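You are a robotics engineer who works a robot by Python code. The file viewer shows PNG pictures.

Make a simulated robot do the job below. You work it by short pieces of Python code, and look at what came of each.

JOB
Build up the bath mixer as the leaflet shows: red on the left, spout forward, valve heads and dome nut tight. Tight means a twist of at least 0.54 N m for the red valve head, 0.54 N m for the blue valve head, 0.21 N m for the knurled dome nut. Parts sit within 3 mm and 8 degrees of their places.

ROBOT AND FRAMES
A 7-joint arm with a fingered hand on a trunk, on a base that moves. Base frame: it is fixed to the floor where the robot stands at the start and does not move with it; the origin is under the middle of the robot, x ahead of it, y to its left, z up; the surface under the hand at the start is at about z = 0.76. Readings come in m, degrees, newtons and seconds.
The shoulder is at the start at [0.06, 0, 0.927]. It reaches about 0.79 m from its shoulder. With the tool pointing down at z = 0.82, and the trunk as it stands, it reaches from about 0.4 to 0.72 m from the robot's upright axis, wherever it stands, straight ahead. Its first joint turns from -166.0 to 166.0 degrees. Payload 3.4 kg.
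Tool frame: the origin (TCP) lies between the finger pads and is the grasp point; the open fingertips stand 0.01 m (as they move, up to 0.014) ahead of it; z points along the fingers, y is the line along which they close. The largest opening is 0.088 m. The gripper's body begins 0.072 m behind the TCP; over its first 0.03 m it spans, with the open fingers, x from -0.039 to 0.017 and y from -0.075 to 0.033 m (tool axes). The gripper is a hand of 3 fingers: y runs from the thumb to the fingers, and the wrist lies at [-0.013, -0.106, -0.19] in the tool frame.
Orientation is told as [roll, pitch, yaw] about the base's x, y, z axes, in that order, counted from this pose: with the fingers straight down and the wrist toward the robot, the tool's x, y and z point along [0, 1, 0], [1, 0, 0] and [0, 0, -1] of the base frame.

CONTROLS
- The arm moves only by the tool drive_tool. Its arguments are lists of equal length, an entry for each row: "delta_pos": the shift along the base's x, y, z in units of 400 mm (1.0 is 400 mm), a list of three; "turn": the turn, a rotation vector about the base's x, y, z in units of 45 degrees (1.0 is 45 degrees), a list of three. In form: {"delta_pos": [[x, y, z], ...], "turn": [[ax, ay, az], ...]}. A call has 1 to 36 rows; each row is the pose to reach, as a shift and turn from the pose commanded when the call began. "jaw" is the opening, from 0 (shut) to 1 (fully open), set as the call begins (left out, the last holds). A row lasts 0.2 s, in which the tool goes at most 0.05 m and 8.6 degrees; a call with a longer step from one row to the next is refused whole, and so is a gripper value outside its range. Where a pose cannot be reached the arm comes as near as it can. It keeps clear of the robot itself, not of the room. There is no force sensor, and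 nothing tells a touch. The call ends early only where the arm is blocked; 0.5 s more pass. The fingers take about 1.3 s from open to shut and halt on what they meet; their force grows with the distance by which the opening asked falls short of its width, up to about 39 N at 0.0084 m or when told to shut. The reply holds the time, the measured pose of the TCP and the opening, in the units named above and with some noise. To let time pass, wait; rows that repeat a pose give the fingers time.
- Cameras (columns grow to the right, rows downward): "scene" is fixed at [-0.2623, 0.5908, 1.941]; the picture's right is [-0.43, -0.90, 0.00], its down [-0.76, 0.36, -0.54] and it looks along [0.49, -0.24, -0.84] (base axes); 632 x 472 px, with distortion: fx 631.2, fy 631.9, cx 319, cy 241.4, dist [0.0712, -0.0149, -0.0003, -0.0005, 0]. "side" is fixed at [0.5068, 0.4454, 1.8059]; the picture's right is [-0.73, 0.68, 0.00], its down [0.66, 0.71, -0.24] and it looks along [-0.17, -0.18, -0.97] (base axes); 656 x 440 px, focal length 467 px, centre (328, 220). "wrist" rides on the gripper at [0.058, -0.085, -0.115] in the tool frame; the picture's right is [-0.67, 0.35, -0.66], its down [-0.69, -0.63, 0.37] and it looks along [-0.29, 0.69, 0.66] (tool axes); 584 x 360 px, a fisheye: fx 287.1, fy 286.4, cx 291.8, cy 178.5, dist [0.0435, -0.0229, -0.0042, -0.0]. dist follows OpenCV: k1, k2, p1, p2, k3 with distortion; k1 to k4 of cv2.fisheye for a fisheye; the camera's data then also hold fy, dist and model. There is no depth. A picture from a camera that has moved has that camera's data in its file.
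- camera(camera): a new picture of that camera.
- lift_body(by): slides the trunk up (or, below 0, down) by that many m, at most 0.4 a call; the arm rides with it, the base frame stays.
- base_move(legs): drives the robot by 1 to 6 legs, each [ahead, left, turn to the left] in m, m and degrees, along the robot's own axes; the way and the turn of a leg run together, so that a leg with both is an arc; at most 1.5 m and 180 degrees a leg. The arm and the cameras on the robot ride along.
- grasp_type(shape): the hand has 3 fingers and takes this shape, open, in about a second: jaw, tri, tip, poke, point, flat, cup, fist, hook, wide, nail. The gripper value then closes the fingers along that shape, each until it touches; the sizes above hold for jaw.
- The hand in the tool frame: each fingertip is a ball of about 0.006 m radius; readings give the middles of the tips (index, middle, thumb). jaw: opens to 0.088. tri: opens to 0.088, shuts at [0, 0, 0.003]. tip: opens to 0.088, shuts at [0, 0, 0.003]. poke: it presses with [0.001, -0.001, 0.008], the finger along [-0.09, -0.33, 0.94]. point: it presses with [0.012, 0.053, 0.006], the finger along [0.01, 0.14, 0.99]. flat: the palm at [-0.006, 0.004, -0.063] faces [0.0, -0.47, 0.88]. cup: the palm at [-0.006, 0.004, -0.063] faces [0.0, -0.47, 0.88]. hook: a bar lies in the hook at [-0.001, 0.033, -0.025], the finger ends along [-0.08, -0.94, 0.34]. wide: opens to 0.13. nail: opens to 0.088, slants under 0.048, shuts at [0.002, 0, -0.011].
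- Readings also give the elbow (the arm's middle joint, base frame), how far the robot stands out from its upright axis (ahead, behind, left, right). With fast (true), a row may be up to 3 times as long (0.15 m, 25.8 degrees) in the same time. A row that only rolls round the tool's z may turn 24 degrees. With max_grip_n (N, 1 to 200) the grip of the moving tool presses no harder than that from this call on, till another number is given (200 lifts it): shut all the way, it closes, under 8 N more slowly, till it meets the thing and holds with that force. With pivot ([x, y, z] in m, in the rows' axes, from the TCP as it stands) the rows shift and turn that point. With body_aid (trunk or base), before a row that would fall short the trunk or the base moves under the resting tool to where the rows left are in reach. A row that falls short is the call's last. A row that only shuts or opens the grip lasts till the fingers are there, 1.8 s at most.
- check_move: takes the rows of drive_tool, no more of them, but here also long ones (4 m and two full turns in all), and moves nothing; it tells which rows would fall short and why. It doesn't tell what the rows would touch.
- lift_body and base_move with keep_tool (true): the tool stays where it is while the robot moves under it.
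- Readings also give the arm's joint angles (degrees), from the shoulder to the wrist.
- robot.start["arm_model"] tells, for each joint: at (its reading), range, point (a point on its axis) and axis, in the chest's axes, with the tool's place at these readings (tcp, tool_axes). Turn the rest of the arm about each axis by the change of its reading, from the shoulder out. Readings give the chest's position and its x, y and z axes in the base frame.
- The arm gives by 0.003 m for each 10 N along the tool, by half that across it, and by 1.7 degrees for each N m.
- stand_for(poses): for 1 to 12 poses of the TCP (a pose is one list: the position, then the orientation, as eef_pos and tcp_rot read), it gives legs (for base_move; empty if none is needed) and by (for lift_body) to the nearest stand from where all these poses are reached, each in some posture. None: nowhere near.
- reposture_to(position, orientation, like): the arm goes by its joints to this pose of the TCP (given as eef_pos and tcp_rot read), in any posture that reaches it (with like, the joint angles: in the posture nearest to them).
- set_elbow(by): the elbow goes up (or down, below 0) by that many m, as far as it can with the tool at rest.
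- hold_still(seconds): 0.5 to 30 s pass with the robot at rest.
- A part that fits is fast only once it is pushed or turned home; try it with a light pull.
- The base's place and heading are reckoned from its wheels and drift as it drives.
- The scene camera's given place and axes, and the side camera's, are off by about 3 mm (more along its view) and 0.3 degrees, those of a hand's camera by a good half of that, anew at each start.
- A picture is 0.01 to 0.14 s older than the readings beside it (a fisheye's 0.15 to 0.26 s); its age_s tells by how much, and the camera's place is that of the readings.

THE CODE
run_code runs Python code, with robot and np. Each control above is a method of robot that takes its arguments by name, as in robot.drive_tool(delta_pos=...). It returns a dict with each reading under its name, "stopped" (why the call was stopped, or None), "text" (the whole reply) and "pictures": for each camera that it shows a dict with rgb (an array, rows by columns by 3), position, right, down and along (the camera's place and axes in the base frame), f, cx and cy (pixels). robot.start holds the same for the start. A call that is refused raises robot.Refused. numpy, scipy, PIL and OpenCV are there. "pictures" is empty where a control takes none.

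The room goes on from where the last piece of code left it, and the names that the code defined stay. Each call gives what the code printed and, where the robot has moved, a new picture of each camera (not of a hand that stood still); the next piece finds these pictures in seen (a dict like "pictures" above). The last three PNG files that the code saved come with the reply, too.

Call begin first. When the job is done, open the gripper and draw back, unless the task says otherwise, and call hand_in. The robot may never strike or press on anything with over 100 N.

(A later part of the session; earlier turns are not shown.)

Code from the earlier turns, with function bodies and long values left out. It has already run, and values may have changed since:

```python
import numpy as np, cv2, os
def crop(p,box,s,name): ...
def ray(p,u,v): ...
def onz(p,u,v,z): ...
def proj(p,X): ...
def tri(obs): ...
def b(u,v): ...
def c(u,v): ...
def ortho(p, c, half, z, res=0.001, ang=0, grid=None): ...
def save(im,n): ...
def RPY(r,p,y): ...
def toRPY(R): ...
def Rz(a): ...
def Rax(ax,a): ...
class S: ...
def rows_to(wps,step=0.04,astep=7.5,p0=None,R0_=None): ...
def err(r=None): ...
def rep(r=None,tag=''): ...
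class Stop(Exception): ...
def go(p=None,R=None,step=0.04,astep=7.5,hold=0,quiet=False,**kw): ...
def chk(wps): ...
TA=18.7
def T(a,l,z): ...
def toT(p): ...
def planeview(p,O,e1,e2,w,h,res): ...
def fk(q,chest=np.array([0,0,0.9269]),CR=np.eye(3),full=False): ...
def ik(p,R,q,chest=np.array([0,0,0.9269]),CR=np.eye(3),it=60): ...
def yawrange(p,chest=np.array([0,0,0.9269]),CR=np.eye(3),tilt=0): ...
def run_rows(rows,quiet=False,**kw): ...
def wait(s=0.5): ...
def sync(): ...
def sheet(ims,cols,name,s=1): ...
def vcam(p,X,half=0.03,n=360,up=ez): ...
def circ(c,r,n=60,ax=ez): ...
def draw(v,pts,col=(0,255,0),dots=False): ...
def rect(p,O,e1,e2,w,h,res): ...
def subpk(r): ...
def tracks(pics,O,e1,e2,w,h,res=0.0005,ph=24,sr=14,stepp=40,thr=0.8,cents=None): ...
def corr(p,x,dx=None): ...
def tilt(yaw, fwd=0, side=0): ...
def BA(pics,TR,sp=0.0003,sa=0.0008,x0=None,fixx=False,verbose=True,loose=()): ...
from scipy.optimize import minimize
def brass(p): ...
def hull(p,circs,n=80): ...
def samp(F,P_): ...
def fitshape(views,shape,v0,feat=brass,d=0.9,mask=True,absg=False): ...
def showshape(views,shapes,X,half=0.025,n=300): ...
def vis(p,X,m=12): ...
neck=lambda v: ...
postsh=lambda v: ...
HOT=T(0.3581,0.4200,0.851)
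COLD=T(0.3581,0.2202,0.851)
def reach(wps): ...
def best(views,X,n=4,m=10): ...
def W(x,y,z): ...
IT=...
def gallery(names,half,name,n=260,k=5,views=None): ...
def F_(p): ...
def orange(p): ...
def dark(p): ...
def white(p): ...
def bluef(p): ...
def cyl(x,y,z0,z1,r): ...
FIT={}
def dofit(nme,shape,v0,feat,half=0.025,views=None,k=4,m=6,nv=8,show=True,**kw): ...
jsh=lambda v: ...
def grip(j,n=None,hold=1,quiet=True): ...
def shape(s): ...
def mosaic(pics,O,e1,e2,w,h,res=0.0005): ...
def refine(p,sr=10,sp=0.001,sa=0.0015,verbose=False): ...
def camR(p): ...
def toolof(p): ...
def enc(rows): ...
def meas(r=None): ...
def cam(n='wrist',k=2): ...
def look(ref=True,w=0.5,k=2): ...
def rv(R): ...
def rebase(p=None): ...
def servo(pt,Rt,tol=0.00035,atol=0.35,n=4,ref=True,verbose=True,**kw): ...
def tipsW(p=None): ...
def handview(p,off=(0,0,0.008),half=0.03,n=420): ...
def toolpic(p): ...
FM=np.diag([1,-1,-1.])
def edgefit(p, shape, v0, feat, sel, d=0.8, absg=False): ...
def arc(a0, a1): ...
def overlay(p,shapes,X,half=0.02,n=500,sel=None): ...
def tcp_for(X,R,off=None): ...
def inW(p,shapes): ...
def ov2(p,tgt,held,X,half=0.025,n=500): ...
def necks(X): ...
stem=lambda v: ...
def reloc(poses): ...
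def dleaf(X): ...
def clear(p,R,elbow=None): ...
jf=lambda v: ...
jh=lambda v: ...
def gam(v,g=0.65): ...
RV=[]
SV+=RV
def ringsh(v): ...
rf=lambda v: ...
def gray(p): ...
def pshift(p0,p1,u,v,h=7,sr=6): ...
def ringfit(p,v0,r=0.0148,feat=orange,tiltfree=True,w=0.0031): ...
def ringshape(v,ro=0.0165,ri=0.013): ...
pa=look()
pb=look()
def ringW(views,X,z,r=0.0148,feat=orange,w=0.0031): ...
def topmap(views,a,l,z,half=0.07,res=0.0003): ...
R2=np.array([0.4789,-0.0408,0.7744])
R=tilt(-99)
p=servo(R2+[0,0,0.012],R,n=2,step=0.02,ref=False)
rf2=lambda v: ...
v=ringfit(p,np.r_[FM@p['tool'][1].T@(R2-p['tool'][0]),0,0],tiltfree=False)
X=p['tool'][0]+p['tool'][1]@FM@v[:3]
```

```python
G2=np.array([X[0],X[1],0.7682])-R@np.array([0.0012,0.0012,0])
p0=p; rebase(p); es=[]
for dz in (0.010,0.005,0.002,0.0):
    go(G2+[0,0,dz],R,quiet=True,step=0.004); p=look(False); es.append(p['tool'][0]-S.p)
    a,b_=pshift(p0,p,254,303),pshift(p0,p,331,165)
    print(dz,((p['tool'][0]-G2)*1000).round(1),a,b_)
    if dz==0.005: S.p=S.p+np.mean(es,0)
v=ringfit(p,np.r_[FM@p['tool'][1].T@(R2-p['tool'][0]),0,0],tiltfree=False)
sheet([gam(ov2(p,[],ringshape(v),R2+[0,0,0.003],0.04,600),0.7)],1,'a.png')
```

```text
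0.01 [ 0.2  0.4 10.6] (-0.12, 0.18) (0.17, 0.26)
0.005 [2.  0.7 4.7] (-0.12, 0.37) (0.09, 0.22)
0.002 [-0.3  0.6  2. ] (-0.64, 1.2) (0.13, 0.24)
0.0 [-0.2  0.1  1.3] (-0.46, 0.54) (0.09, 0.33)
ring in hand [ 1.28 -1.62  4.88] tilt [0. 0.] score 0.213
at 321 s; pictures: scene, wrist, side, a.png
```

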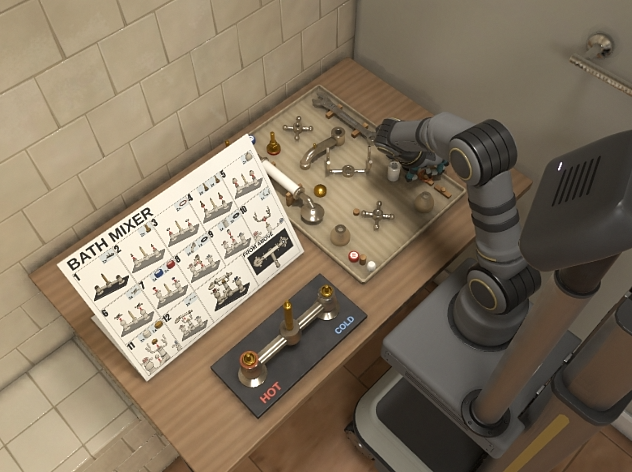

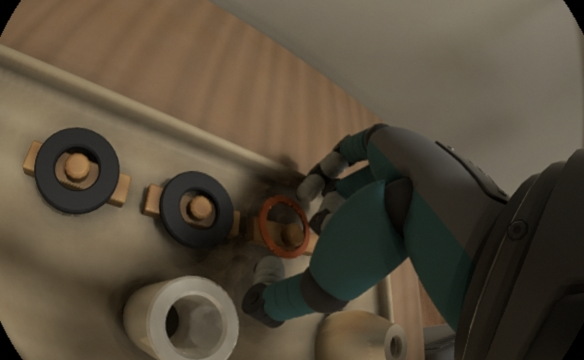

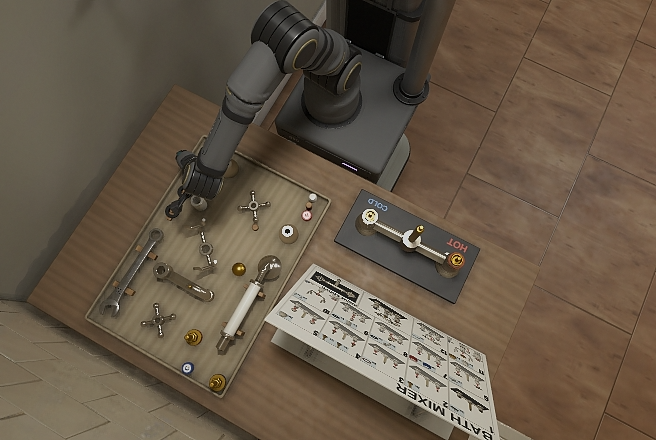

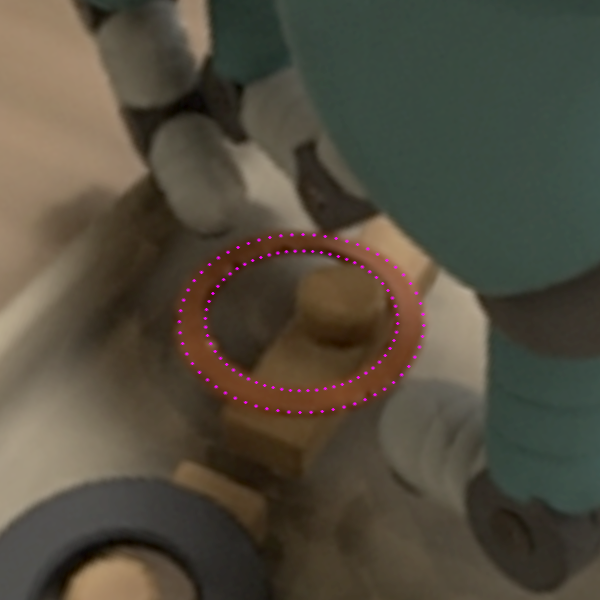

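```python
go(S.p+[0,0,-0.001],quiet=True); p=look(False); print(((p['tool'][0]-G2)*1000).round(1))
v=ringfit(p,np.r_[FM@p['tool'][1].T@(R2-p['tool'][0]),0,0],tiltfree=False)
grip(0.0,5); pa=look(False); print(S.last['fingertips'],S.last['opening'])
va=ringfit(pa,v)
go(S.p+[0,0,0.016],step=0.004,quiet=True); pb=look(False); print(S.last['fingertips'],S.last['opening'])
vb_=ringfit(pb,va)
sheet([gam(vcam(toolpic(q),[0,0,0.005],0.035,500),0.7) for q in (pa,pb)],2,'a.png')
```

```text
[ 0.2 -1.1  0.8]
ring in hand [ 1.39 -1.    5.43] tilt [0. 0.] score 0.216
[[0.0009, 0.0199, -0.0101], [-0.008, -0.0033, -0.0473], [0.0006, -0.0214, -0.0123]] 0.0279
ring in hand [2.19 0.48 5.43] tilt [ 4.4 -6.4] score 0.169
[[0.0023, 0.019, -0.0103], [-0.008, -0.0033, -0.0473], [0.0011, -0.0206, -0.01]] 0.0267
ring in hand [2.76 1.6  5.43] tilt [ 1.1 -4.4] score 0.211
at 326 s; pictures: scene, wrist, side, a.png
```

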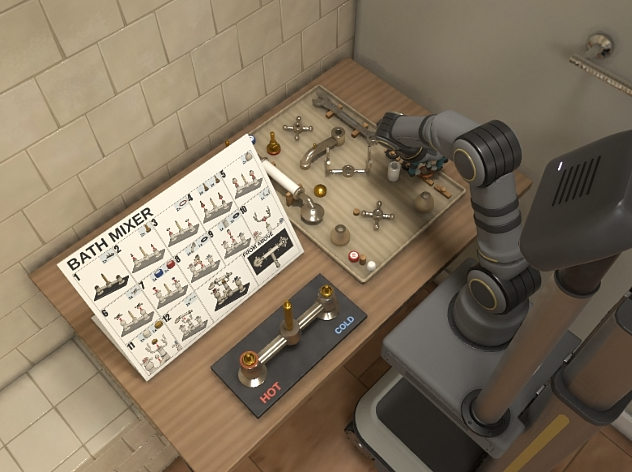

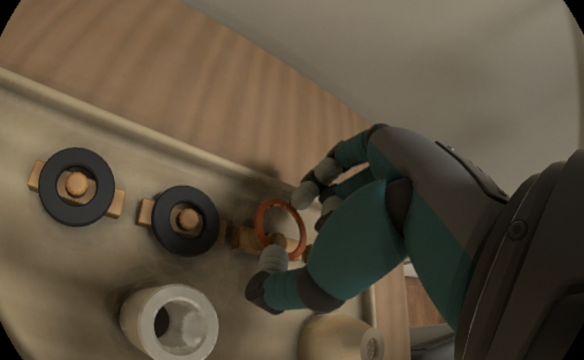

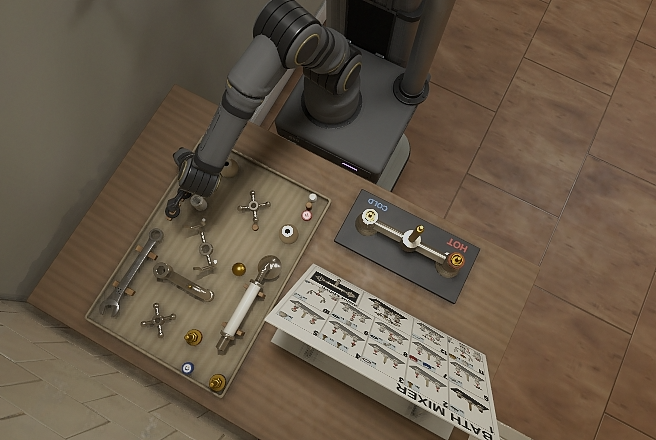

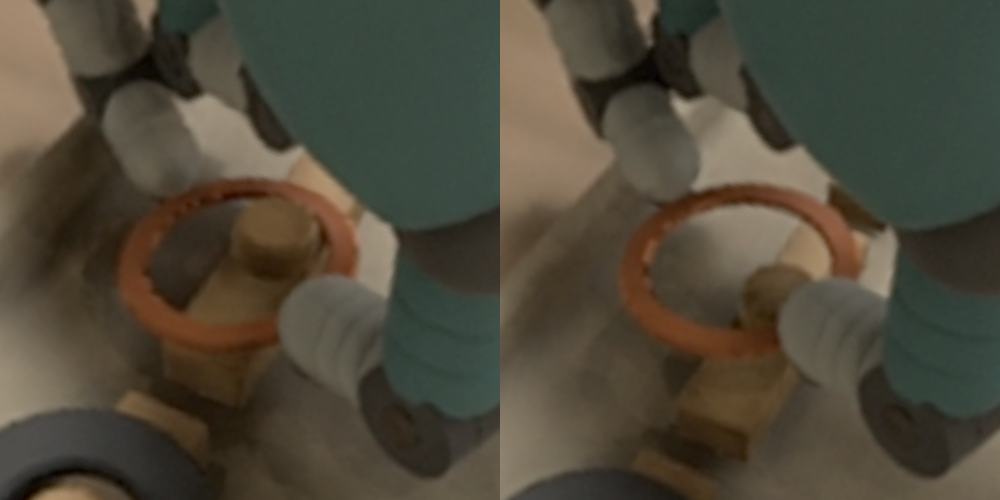

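```python
go(S.p+[0,0,0.10],quiet=True,step=0.03)
go(T(0.47,-0.08,0.92),tilt(-20),quiet=True,step=0.03)
R=tilt(60)
go(T(0.44,0.10,0.93),tilt(45),quiet=True,step=0.03)
go(COLD+[0,0,0.07],R,quiet=True,step=0.03)
go(COLD+[0,0,0.035],R,quiet=True,step=0.02); p=look(); vr=ringfit(p,np.r_[vb_[:2],0.0042,vb_[3:]]); S.off=vr[:3]-[0,0,0.0015]; rebase(p)
p=servo(tcp_for(COLD+[0,0,0.004],R),R,step=0.01,n=1); vr=ringfit(p,vr); S.off=vr[:3]-[0,0,0.0015]; print(S.last['fingertips']); rebase(p)
p=servo(tcp_for(COLD+[0,0,0.001],R),R,n=3,tol=0.0005); rebase(p)
ims=[gam(ov2(p,necks(COLD)[:1],ringshape(vr),COLD+[0,0,0.0],0.028,450),0.8)]
for dz in (-0.002,-0.005):
    go(tcp_for(COLD+[0,0,dz],R),R,step=0.0015,quiet=True); p=look(); print(((p['tool'][0]-S.p)*1000).round(1)); v2=ringfit(p,vr)
    ims.append(gam(ov2(p,necks(COLD)[:1],ringshape(vr),COLD+[0,0,0.0],0.028,450),0.8))
sheet(ims,3,'a.png')
```

```text
ring in hand [2.39 0.76 4.2 ] tilt [-1.3 -4.1] score 0.219
 servo [-1.38  0.58  0.01] [ 0.09  0.36 -0.01] 112
ring in hand [2.46 0.53 4.2 ] tilt [-0. -4.] score 0.186
[[0.0023, 0.019, -0.0103], [-0.0074, -0.0028, -0.0485], [0.0011, -0.0206, -0.01]]
 servo [ 0.24 -0.55  0.24] [-0.14 -0.02  0.01] 110
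 servo [ 0.31 -0.53  0.24] [-0.12 -0.03 -0.01] 110
 servo [-0.34  0.74 -0.38] [-0.11 -0.03  0.  ] 112
[ 0.2  0.6 -0.5]
ring in hand [3.11 1.24 4.2 ] tilt [ 0.1 -2.5] score 0.164
[0.4 0.5 0.2]
ring in hand [3.31 1.54 4.2 ] tilt [2.  1.2] score 0.145
at 342 s; pictures: scene, wrist, side, a.png
```

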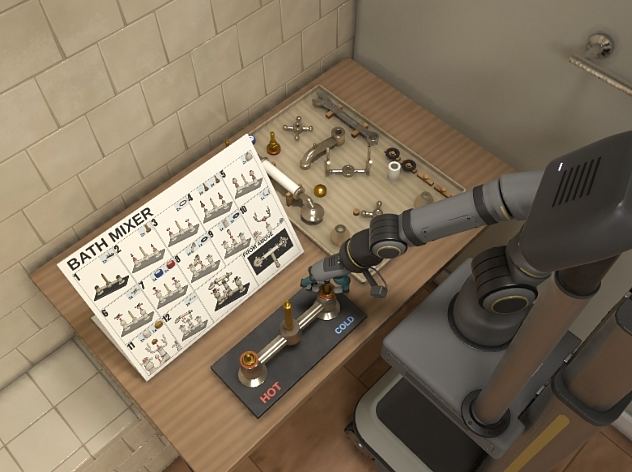

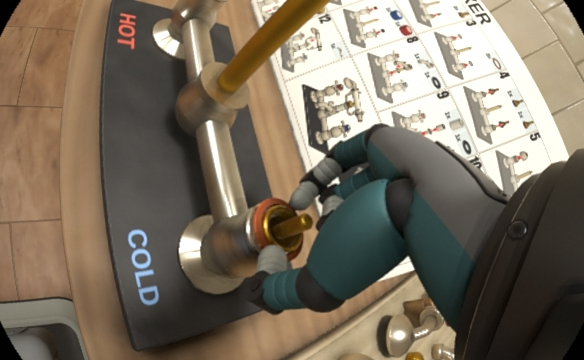

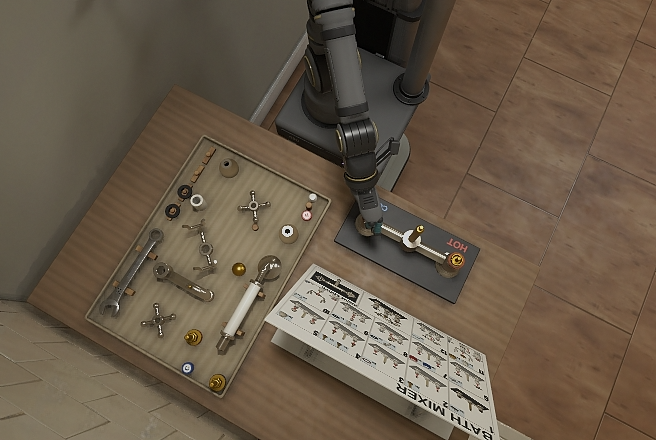

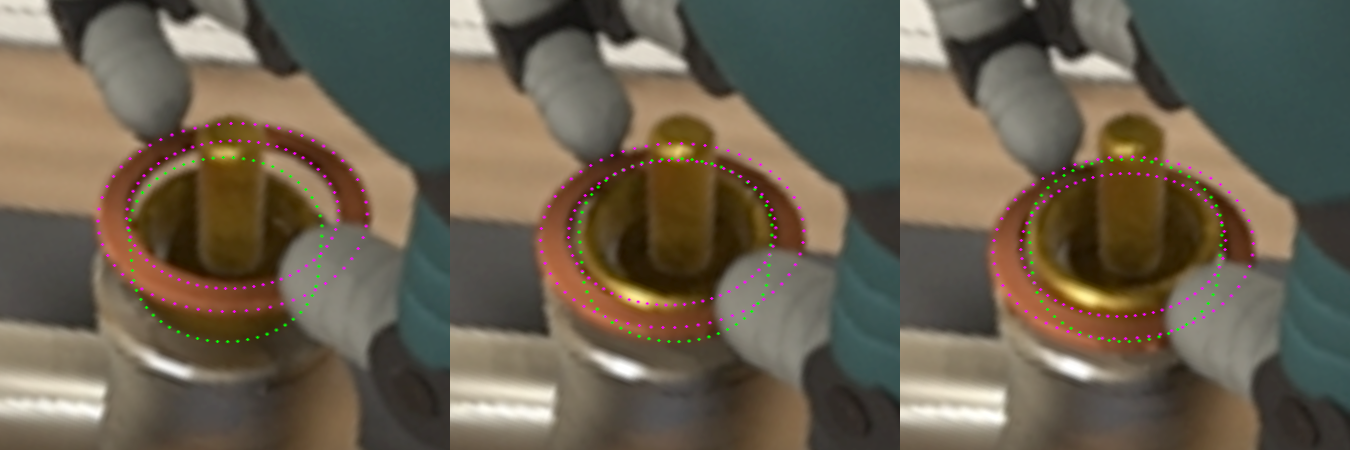

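```python
go(tcp_for(COLD+[0,0,-0.0065],R),R,step=0.0015,quiet=True)
grip(0.5); go(S.p+[0,0,0.04],step=0.01,quiet=True); pa=look()
go(COLD+[0,0,0.06],tilt(100),quiet=True); pb=look()
v=ringW([pa,pb],COLD,0.845)
sheet([gam(ov2(q,ringshape(v),[],COLD,0.028,400),0.8) for q in (pa,pb)],2,'a.png')
go([S.p[0],S.p[1],0.95],quiet=True); go(T(0.48,0.0,0.93),tilt(25),quiet=True)
shape('tri'); grip(0.7,200)
VV=[]
for a,l,z,y,f in [(0.74,-0.02,0.86,18,0),(0.735,0.0,0.85,-15,0),(0.73,-0.03,0.85,45,0),(0.77,0.02,0.85,18,22),(0.72,-0.1,0.85,0,20)]:
    p,R=T(a,l,z),tilt(y,f); ok,t=reach([(p,R)]); cl=clear(p,R)
    if not ok or min(cl.values())<0.015: print(t[:200],cl); continue
    go(p,R,quiet=True); VV.append(look(False))
rep()
sheet([gam(vcam(p,IT['vr'],0.04,400),0.8) for p in VV]+[gam(vcam(p,IT['vb'],0.04,400),0.8) for p in VV],len(VV),'b.png')
```

```text
ring [  0.0864   0.1535 845.0345] tilt [-4.8 -6.1] 0.17895576
 t 365.0 pos [0.7141, 0.137, 0.8492] rot [-0.4, -20.0, 0.3] open 0.0639 err mm [ 0.8 -1.3 -0.7] deg [-0.4 -0.   0.1] q [-15.8, 35.0, -31.2, 91.7, 61.7, 3.0, -43.1]
at 365 s; pictures: scene, wrist, side, a.png, b.png
```

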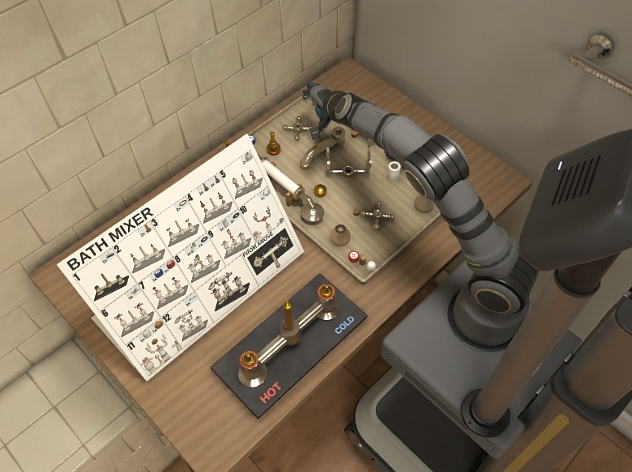

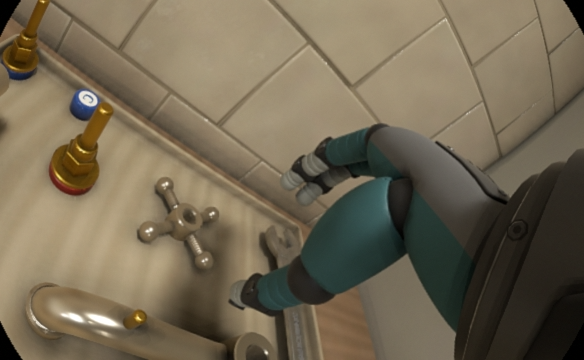

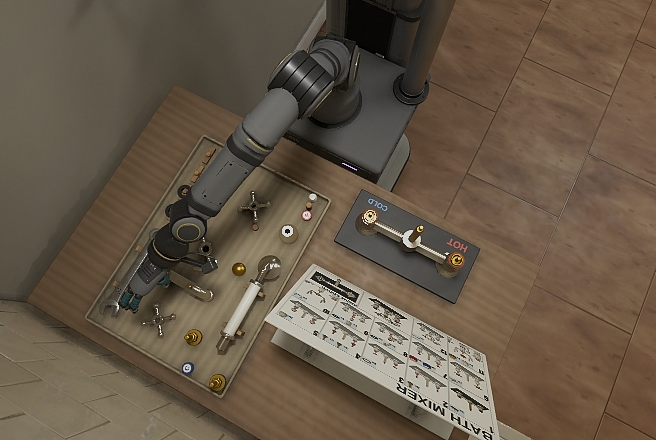

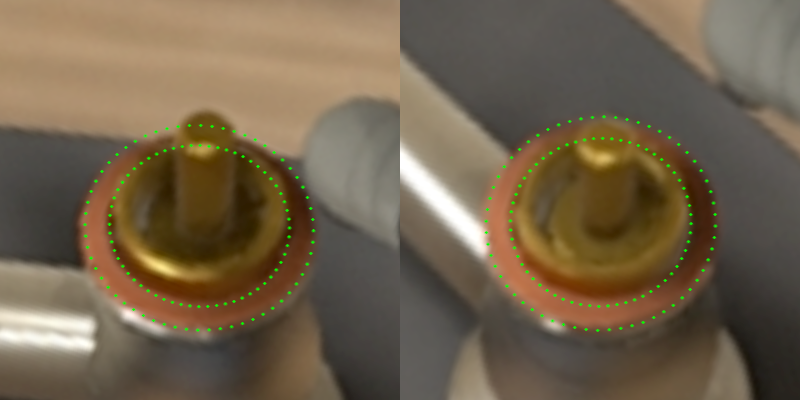

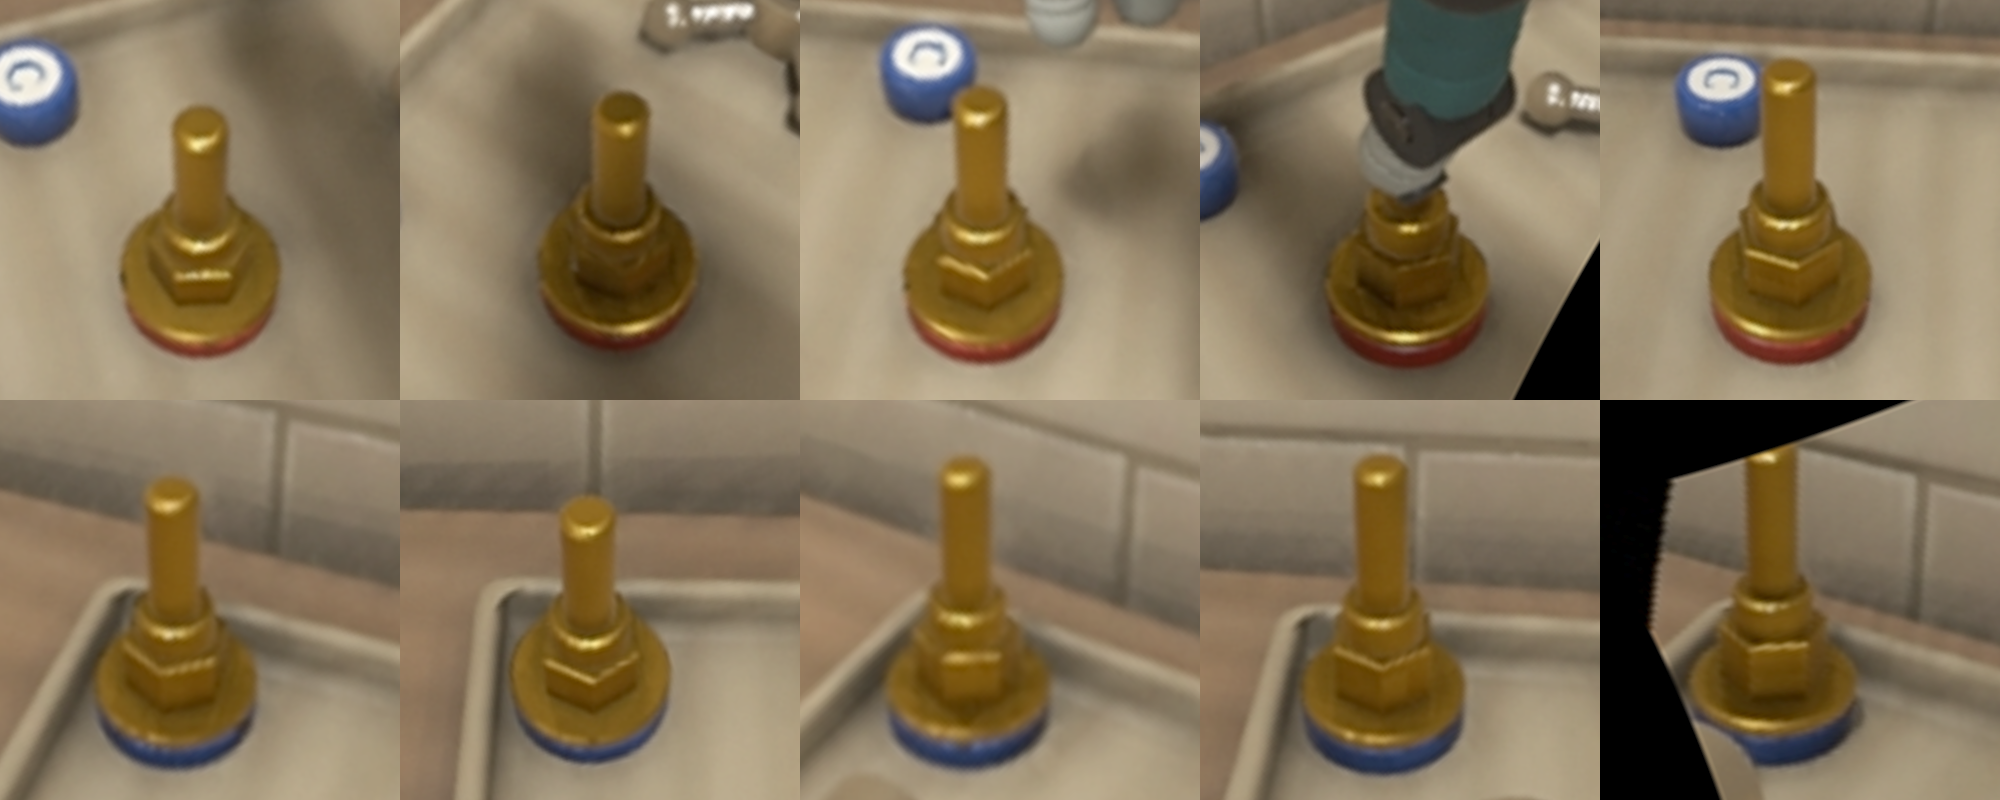

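```python
SV+=VV
def sat(p): a=F_(p); return (a.max(2)-a.min(2))/(a.max(2)+8)
vsh=lambda v:[cyl(v[0],v[1],v[2],0.765,v[3]),cyl(v[0],v[1],v[4],v[4]-0.02,v[5])]
for n,vw in (('vr',[VV[0],VV[1],VV[2],VV[4]]),('vb',VV[:4])):
    v,s=fitshape(vw,vsh,[IT[n][0],IT[n][1],0.775,0.0162,0.828,0.005],sat,mask=False); FIT[n]=v; IT[n][:2]=v[:2]; print(n,v,s,toT([v[0],v[1],0]))
def hexw(x,y,z0,z1,af,ang):
    r=af/np.sqrt(3); t=np.radians(ang+30+60*np.arange(7)); top=np.c_[x+r*np.cos(t),y+r*np.sin(t),np.full(7,z1)]; bot=top.copy(); bot[:,2]=z0
    return top,bot   # ang = direction of a flat's normal
def drawhex(v,x,y,z0,z1,af,ang,col=(0,255,0)):
    top,bot=hexw(x,y,z0,z1,af,ang)
    for k in range(6):
        m=(top[k]+top[k+1])/2; nrm=m-[x,y,z1]
        if nrm@(v['position']-m)>0:
            for a,b_ in ((top[k],top[k+1]),(bot[k],bot[k+1]),(top[k],bot[k]),(top[k+1],bot[k+1])): draw(v,np.linspace(a,b_,5),col,dots=True)
    return v
def az(p,X): d=p['position']-X; return np.degrees(np.arctan2(d[1],d[0]))
print([round(az(p,IT['vr']),1) for p in VV],[round(az(p,IT['vb']),1) for p in VV])
ims=[]
for n,vw,ang in (('vr',[VV[0],VV[2],VV[4]],az(VV[0],IT['vr'])),('vb',[VV[1],VV[2],VV[3]],az(VV[2],IT['vb']))):
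    v=FIT[n]
    for p in vw:
        o=gam(overlay(p,vsh(v)+[cyl(v[0],v[1],0.796,0.796,0.0075)],IT[n]+[0,0,0.003],0.035,520),0.8); drawhex(o,v[0],v[1],v[2],0.787,0.017,ang,(0,255,255)); ims.append(o)
sheet(ims,3,'a.png')
```

```text
vr [0.7146 0.247  0.7749 0.0165 0.8251 0.0043] 0.4159022 [0.7561 0.0048 0.    ]
vb [0.7384 0.3538 0.7742 0.015  0.8223 0.0045] 0.28492966 [0.8128 0.0984 0.    ]
[np.float64(179.4), np.float64(142.0), np.float64(-152.2), np.float64(163.5), np.float64(-155.5)] [np.float64(-140.0), np.float64(-158.2), np.float64(-129.4), np.float64(-154.4), np.float64(-131.5)]
at 365 s; pictures: a.png
```

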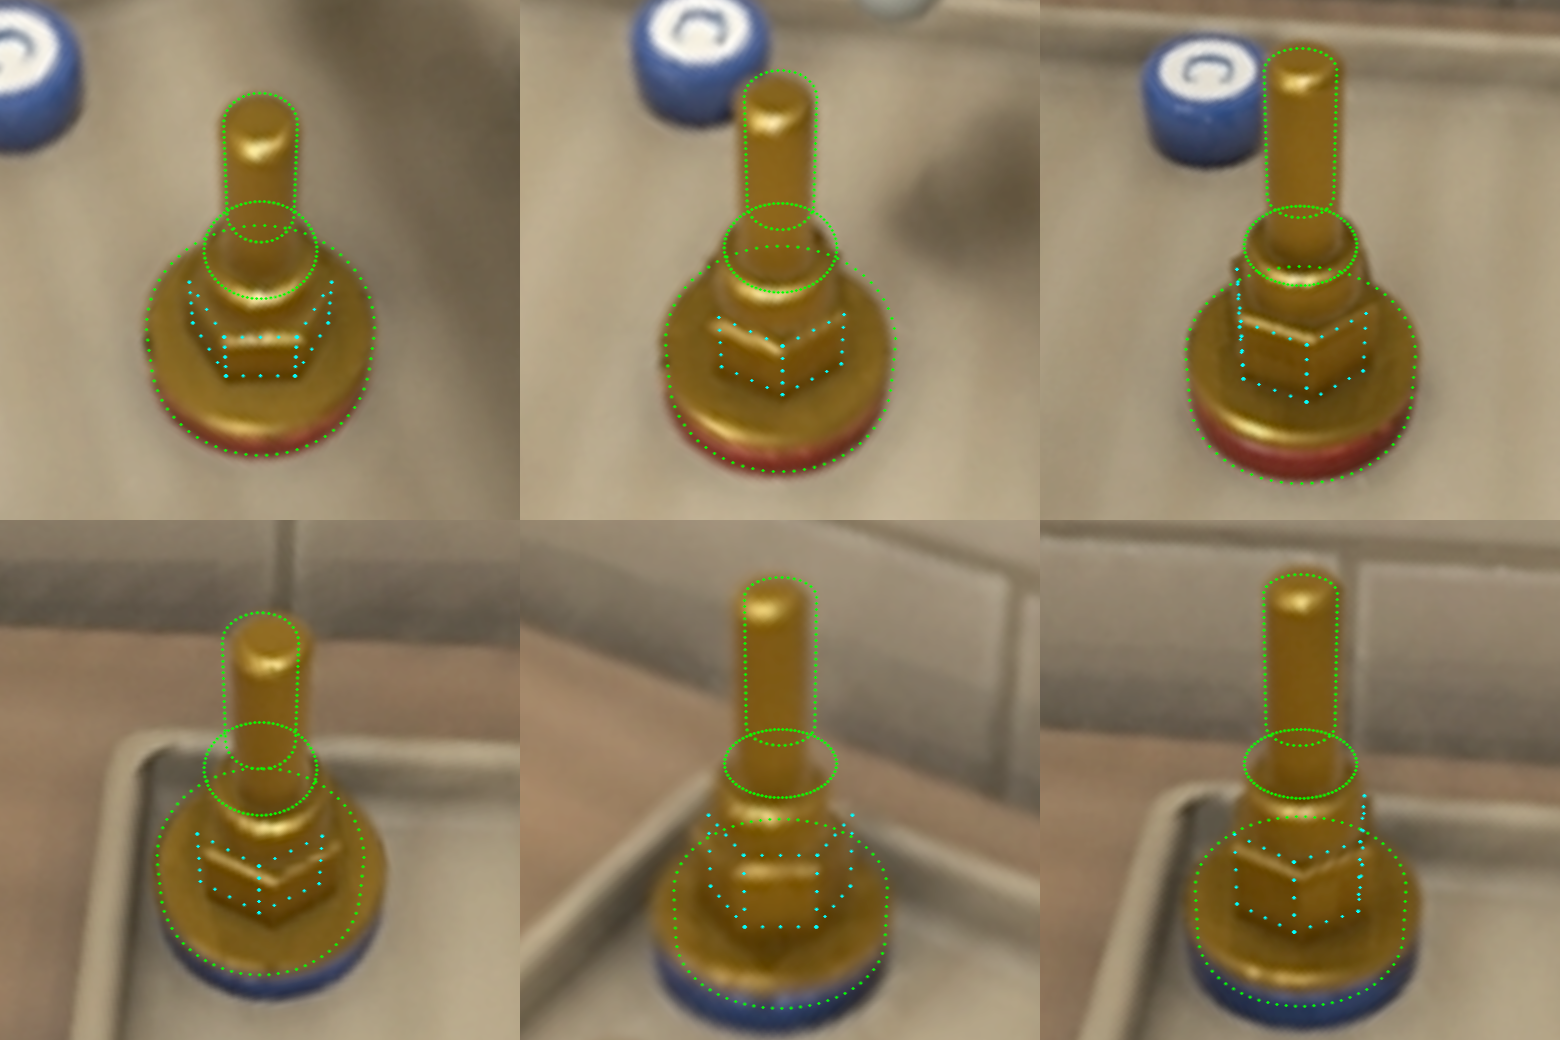

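```python
VR=np.array([0.7146,0.2470,0.765]); R=tilt(10)
print(clear(VR+[0,0,0.01],R),reach([(VR+[0,0,0.1],R),(VR+[0,0,0.01],R)])[1][:200])
go(S.p+[0,0,0.03],quiet=True,jaw=0.52)
go(VR+[0,0,0.10],R,quiet=True)
p=servo(VR+[0,0,0.035],R,n=2,step=0.015,ref=False)
vfl=lambda v:[cyl(v[0],v[1],0.775,0.765,0.0163)]
v,s=edgefit(p,vfl,VR[:2],sat,arc(100,260)); print(v,s,(v-VR[:2])*1000)
o1=gam(ov2(p,vfl(v)+[cyl(v[0],v[1],0.825,0.80,0.0047)],[],VR+[0,0,0.025],0.05,500),0.8)
VR[:2]=(VR[:2]+v)/2
p=servo(VR+[0,0,0.0112],R,n=2,step=0.008,ref=False,tol=0.001)
v,s=edgefit(p,vfl,VR[:2],sat,arc(130,250)); print(v,s,(v-p['tool'][0][:2])*1000,p['tool'][0])
o2=gam(ov2(p,vfl(v)+[cyl(v[0],v[1],0.825,0.80,0.0047)],[],VR+[0,0,0.025],0.05,500),0.8)
sheet([o1,o2],2,'a.png'); rep()
```

```text
{'cam': np.float64(0.048), 'wrist': np.float64(0.084), 'body': np.float64(0.106), 'fore': np.float64(0.094), 'tips': np.float64(0.128)} every row is in reach
fingertips at the last pose, as now bent (base frame): [[0.749, 0.262, 0.772], [0.752, 0.248, 0.772], [0.677, 0.241, 0.772]]
 servo [ 0.89  0.42 -0.15] [ 0.22 -0.25 -0.13] None
 servo [0.42 1.55 0.24] [ 0.17 -0.15 -0.11] None
[0.7138 0.2462] 0.23669857 [-0.8446 -0.7935]
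 servo [-1.24 -0.17 -0.53] [ 0.12 -0.15 -0.01] None
 servo [-0.37  1.21 -0.48] [-0.17  0.14 -0.09] None
[0.7149 0.2465] 0.2328487 [0.3923 1.0729] [0.7145 0.2454 0.7767]
 t 373.7 pos [0.714, 0.2489, 0.7756] rot [0.3, -0.1, 10.2] open 0.0452 err mm [ 0.8  0.1 -0.5] deg [ 0.3 -0.   0.1] q [-24.2, 62.5, -48.6, 59.5, 53.1, 37.9, -14.5]
at 374 s; pictures: scene, wrist, side, a.png
```

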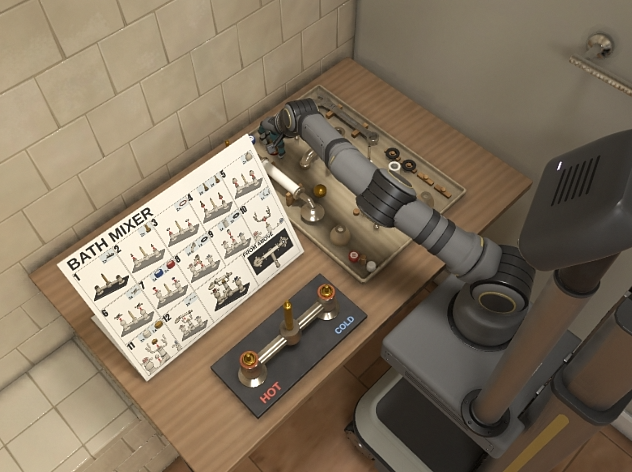

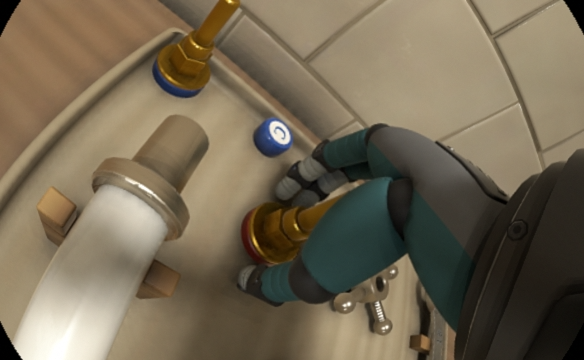

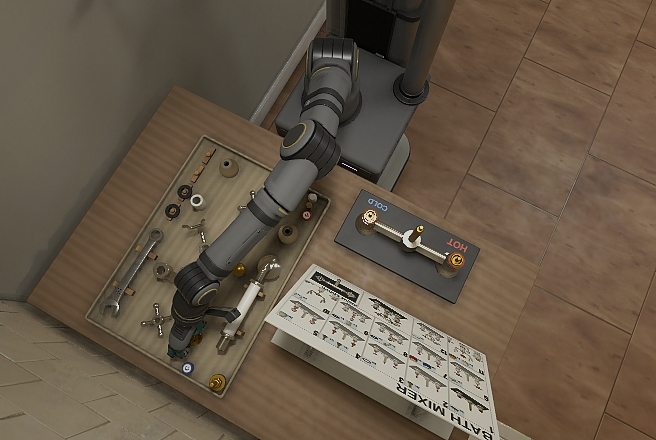

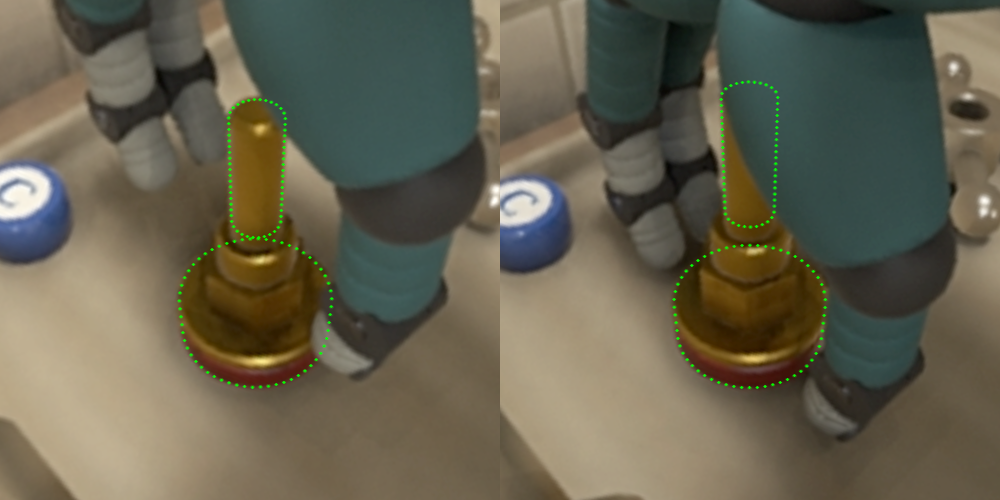

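```python
go(S.p+[0,0,-0.0012],quiet=True); p0=look(False); print(p0['tool'][0])
grip(0.42,200); grip(0.31); pa=look(False); print(S.last['opening'],S.last['fingertips'],pa['tool'][0])
zb=0.765-(pa['tool'][0][2]+p0['tool'][0][2])/2
go(S.p+[0,0,0.02],step=0.005,quiet=True); pb=look(False); print(S.last['opening'],S.last['fingertips'])
vh=lambda v:[cyl(v[0],v[1],zb+0.010,zb,0.0163)]
ims=[]
for q in (p0,pa,pb):
    v,s=edgefit(toolpic(q),vh,[0,0],sat,arc(150,260)); print(v*1000,s,zb)
    ims.append(gam(overlay(toolpic(q),vh(v)+[cyl(v[0],v[1],zb+0.06,zb+0.031,0.0047),cyl(v[0],v[1],zb+0.031,zb+0.031,0.0075)],[0,0,0.005],0.035,500),0.75))
sheet(ims,3,'a.png')
```

```text
[0.7141 0.2451 0.7763]
0.0295 [[0.0077, 0.021, 0.0027], [-0.0077, 0.0214, 0.004], [0.0, -0.0217, 0.0019]] [0.714  0.246  0.7758]
0.0279 [[0.0081, 0.0203, 0.0026], [-0.0065, 0.0197, 0.0027], [0.0006, -0.02, 0.003]]
[ 1.3238 -0.9822] 0.23213646 -0.011053618519088149
[ 0.8043 -1.2008] 0.23879933 -0.011053618519088149
[ 0.9374 -0.3581] 0.13896735 -0.011053618519088149
at 380 s; pictures: scene, wrist, side, a.png
```

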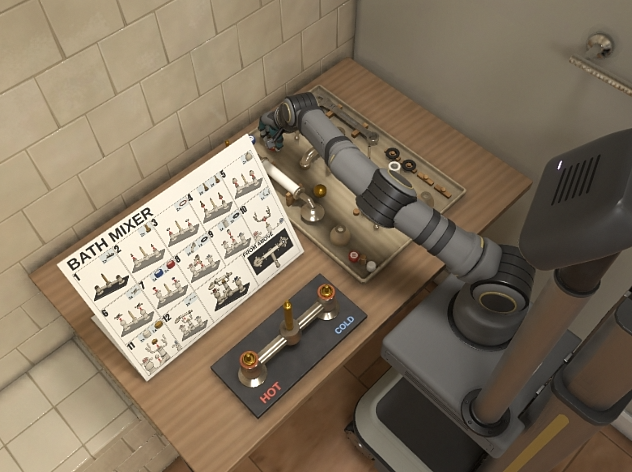

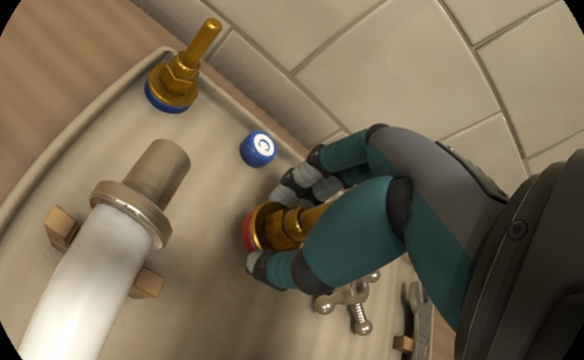

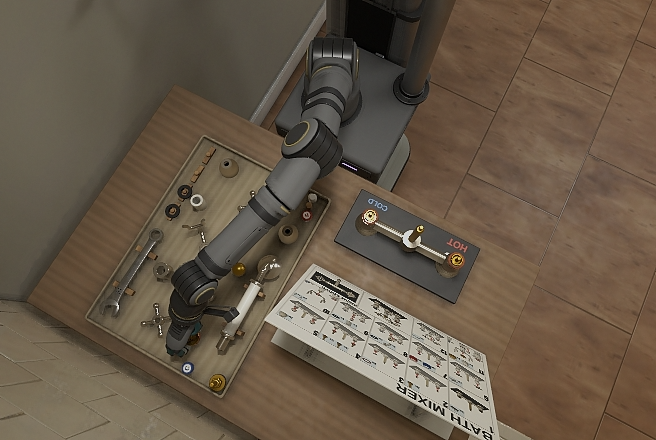

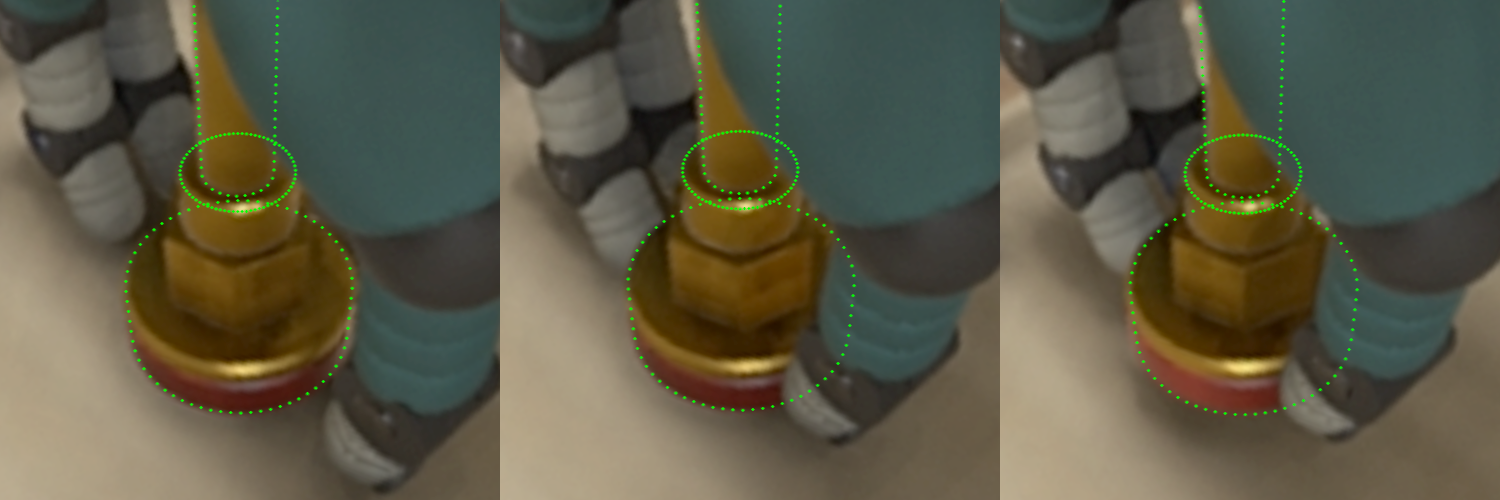

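```python
go(S.p+[0,0,-0.017],step=0.006,quiet=True)
grip(0.27); wait(1.0); print(S.last['opening'],S.last['fingertips'])
go(S.p+[0,0,0.02],step=0.005,quiet=True); pb=look(False); print(S.last['opening'],S.last['fingertips'])
def headov(q,v,zb): return gam(overlay(toolpic(q),[cyl(v[0],v[1],zb+0.010,zb,0.0163),cyl(v[0],v[1],zb+0.06,zb+0.031,0.0047),cyl(v[0],v[1],zb+0.031,zb+0.031,0.0075)],[0,0,0.005],0.035,500),0.75)
v,s=edgefit(toolpic(pb),vh,[0.001,0],sat,arc(150,260)); print(v*1000,s)
sheet([headov(pb,v,zb)],1,'a.png')
```

```text
0.0264 [[0.0076, 0.0192, 0.0027], [-0.0087, 0.0204, 0.003], [0.0001, -0.0207, 0.0022]]
0.026 [[0.0085, 0.019, 0.0034], [-0.0076, 0.02, 0.0032], [0.0005, -0.0198, 0.003]]
[0.8299 0.2246] 0.13561298
at 385 s; pictures: scene, wrist, side, a.png
```

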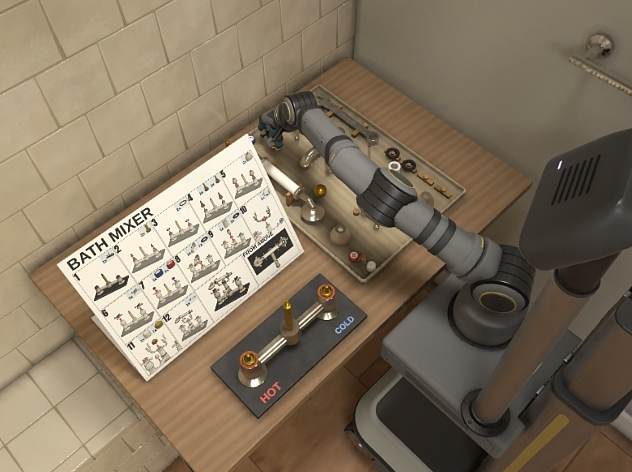

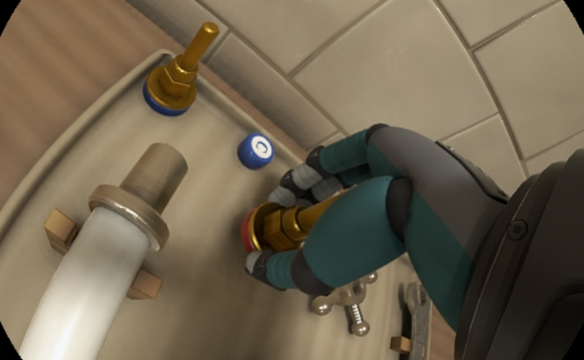

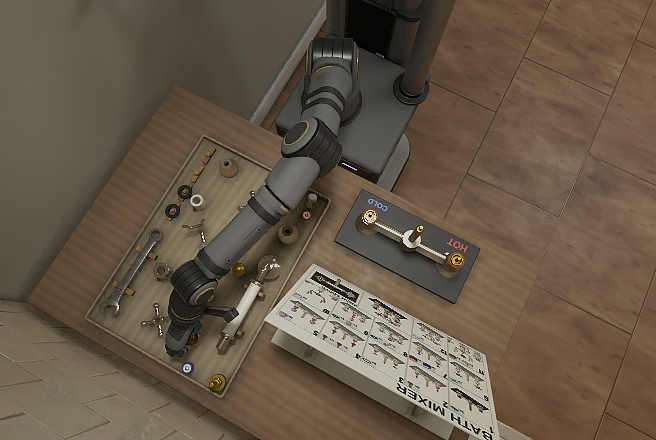

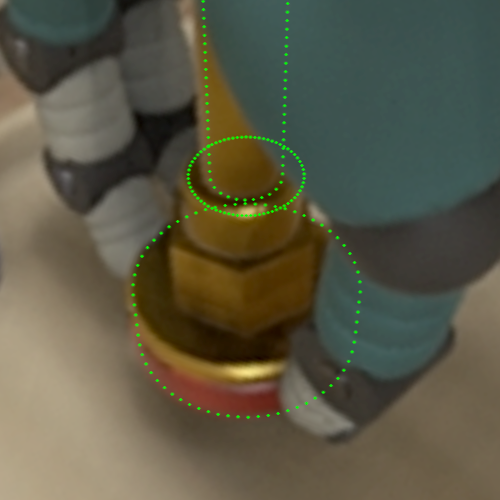

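```python
S.off=np.array([0.0012,-0.0007,zb-0.0007]); ref_hand=pb
go(S.p+[0,0,0.09],quiet=True,step=0.03)
go(T(0.50,-0.02,0.92),tilt(20),quiet=True,step=0.035)
go(T(0.44,0.15,0.98),tilt(50),quiet=True,step=0.035)
go(HOT+[0,0,0.13],tilt(80),quiet=True,step=0.035)
print(reach([(HOT+[0,0,0.04],tilt(115))]+[(HOT+[0,0,0.005],tilt(y)) for y in (115,90,60,30,10,0,-10,-20,-30)])[1][:300])
R=tilt(115)
go(tcp_for(HOT+[0,0,0.06],R),R,quiet=True,step=0.03)
p=servo(tcp_for(HOT+[0,0,0.022],R),R,n=2,step=0.015); print(S.last['opening'],S.last['fingertips'],pshift(ref_hand,p,281,228,9))
def headsh(o): return [cyl(o[0],o[1],o[2]+0.010,o[2],0.0163),cyl(o[0],o[1],o[2]+0.031,o[2]+0.031,0.0075)]
sheet([gam(ov2(p,necks(HOT)[:1],headsh(S.off),HOT+[0,0,0.02],0.04,640),0.8)],1,'a.png'); rep()
```

```text
every row is in reach
fingertips at the last pose, as now bent (base frame): [[0.223, 0.51, 0.851], [0.217, 0.497, 0.852], [0.186, 0.523, 0.853]]
 servo [-1.02 -0.76  0.9 ] [-0.33 -0.28  0.04] 20
 servo [-0.54  0.19  0.04] [-0.09  0.25  0.05] 20
0.026 [[0.0076, 0.0192, 0.0036], [-0.0073, 0.0202, 0.0028], [0.0004, -0.0202, 0.002]] (3.17, 1.57)
 t 398.1 pos [0.2043, 0.5126, 0.8842] rot [-0.2, 0.2, 115.1] open 0.026 err mm [-0.2 -1.1 -0.5] deg [-0.1 -0.3 -0. ] q [-106.4, 69.5, -99.9, 95.8, 105.5, 94.7, -84.7]
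at 398 s; pictures: scene, wrist, side, a.png
```

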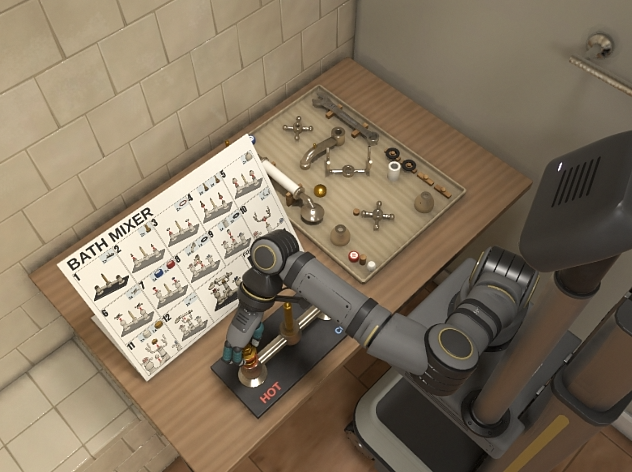

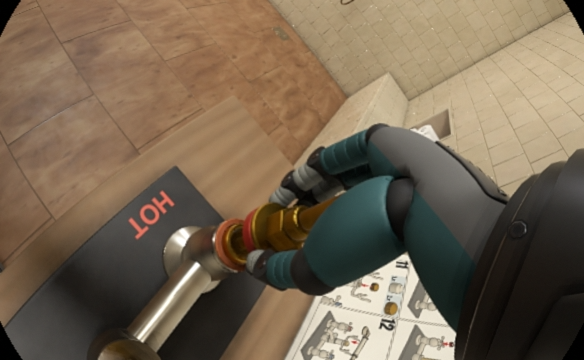

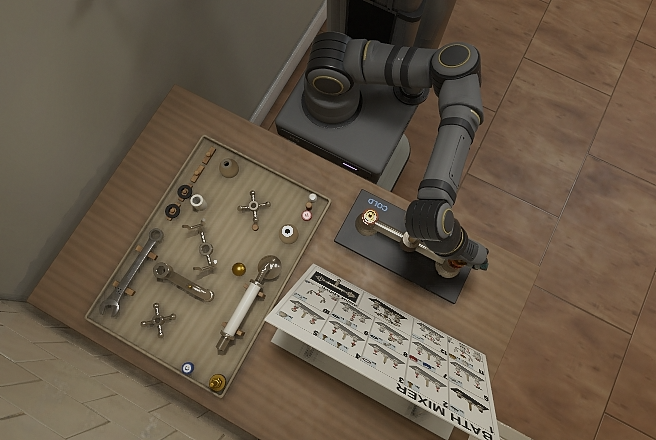

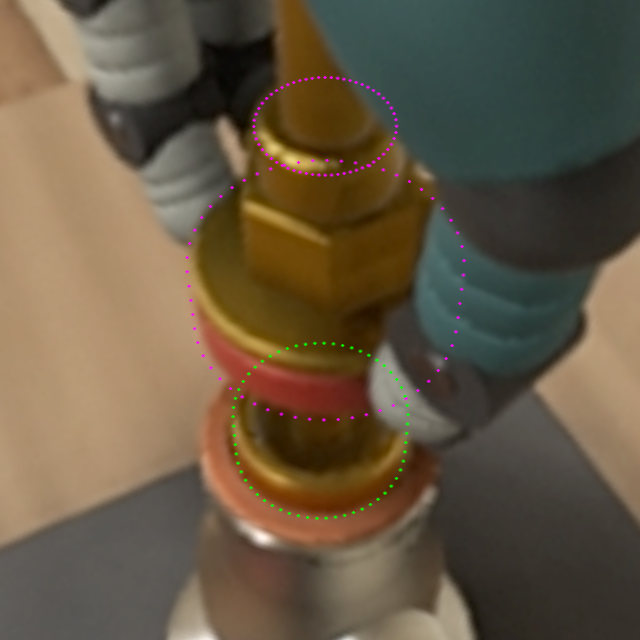

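```python
print(S.last['elbow'])
S.last=robot.set_elbow(by=0.3); print(S.last['text'])
p=look(); print((p['tool'][0]-S.p)*1000); rebase(p)
S.off=np.array([0.0010,-0.0006,zb-0.0007])
p=servo(tcp_for(HOT+[0,0,0.019],R),R,n=3,step=0.015,tol=0.0005); rebase(p)
o1=gam(ov2(p,necks(HOT)[:1],headsh(S.off),HOT+[0,0,0.012],0.035,500),0.8)
p=servo(tcp_for(HOT+[0,0,0.003],R),R,n=2,step=0.003,tol=0.0005); print(S.last['opening'],S.last['fingertips'])
o2=gam(ov2(p,necks(HOT)[:1],headsh(S.off),HOT+[0,0,0.012],0.035,500),0.8)
sheet([o1,o2],2,'a.png'); rep()
```

```text
[0.0021, 0.2542, 1.0236]
time_s: 399.9
eef_pos: [0.2035, 0.5132, 0.8849]
tcp_rot: [0.0, 0.2, 115.1]
opening: 0.026
shape: tri
fingertips: [[0.0076, 0.0192, 0.0036], [-0.0073, 0.0202, 0.0028], [0.0004, -0.0202, 0.002]]
joint angles: [-85.0, 22.4, -42.9, 95.4, 55.1, 53.9, -77.1]
elbow: [0.1086, 0.1623, 1.1569]
out of reach, approached as far as the arm can: row 1
trunk travel left (down, up): [-0.4, 0.19]
robot x, y, heading: [0.0557, 0.0225, 18.9]
stands out: [0.373, 0.275, 0.471, 0.281]
chest position: [0.0538, 0.0205, 0.9273]
chest axes: [[0.9454, 0.326, 0.0005], [-0.326, 0.9454, -0.0012], [-0.0009, 0.001, 1.0]]
[ 0.0873  0.3308 -0.3378]
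 servo [ 0.07  0.59 -0.07] [-0.18  0.26  0.09] 19
 servo [-0.   -0.74 -0.64] [ 0.12 -0.25 -0.31] 19
 servo [-0.25  0.68  0.4 ] [ 0.14 -0.17  0.2 ] 19
 servo [-0.48  0.13 -0.23] [-0.3   0.09  0.2 ] 18
 servo [-0.04 -0.37  0.09] [-0.18  0.14 -0.3 ] 18
0.0261 [[0.0076, 0.0192, 0.0036], [-0.0066, 0.0198, 0.0025], [-0.0001, -0.0198, 0.0023]]
 t 407.1 pos [0.2045, 0.5124, 0.8668] rot [-0.3, -0.1, 115.5] open 0.0261 err mm [ 0.2 -1.4  1.1] deg [ 0.2 -0.2  0.4] q [-83.7, 23.4, -41.1, 97.5, 57.6, 51.6, -80.9]
at 407 s; pictures: scene, wrist, side, a.png
```

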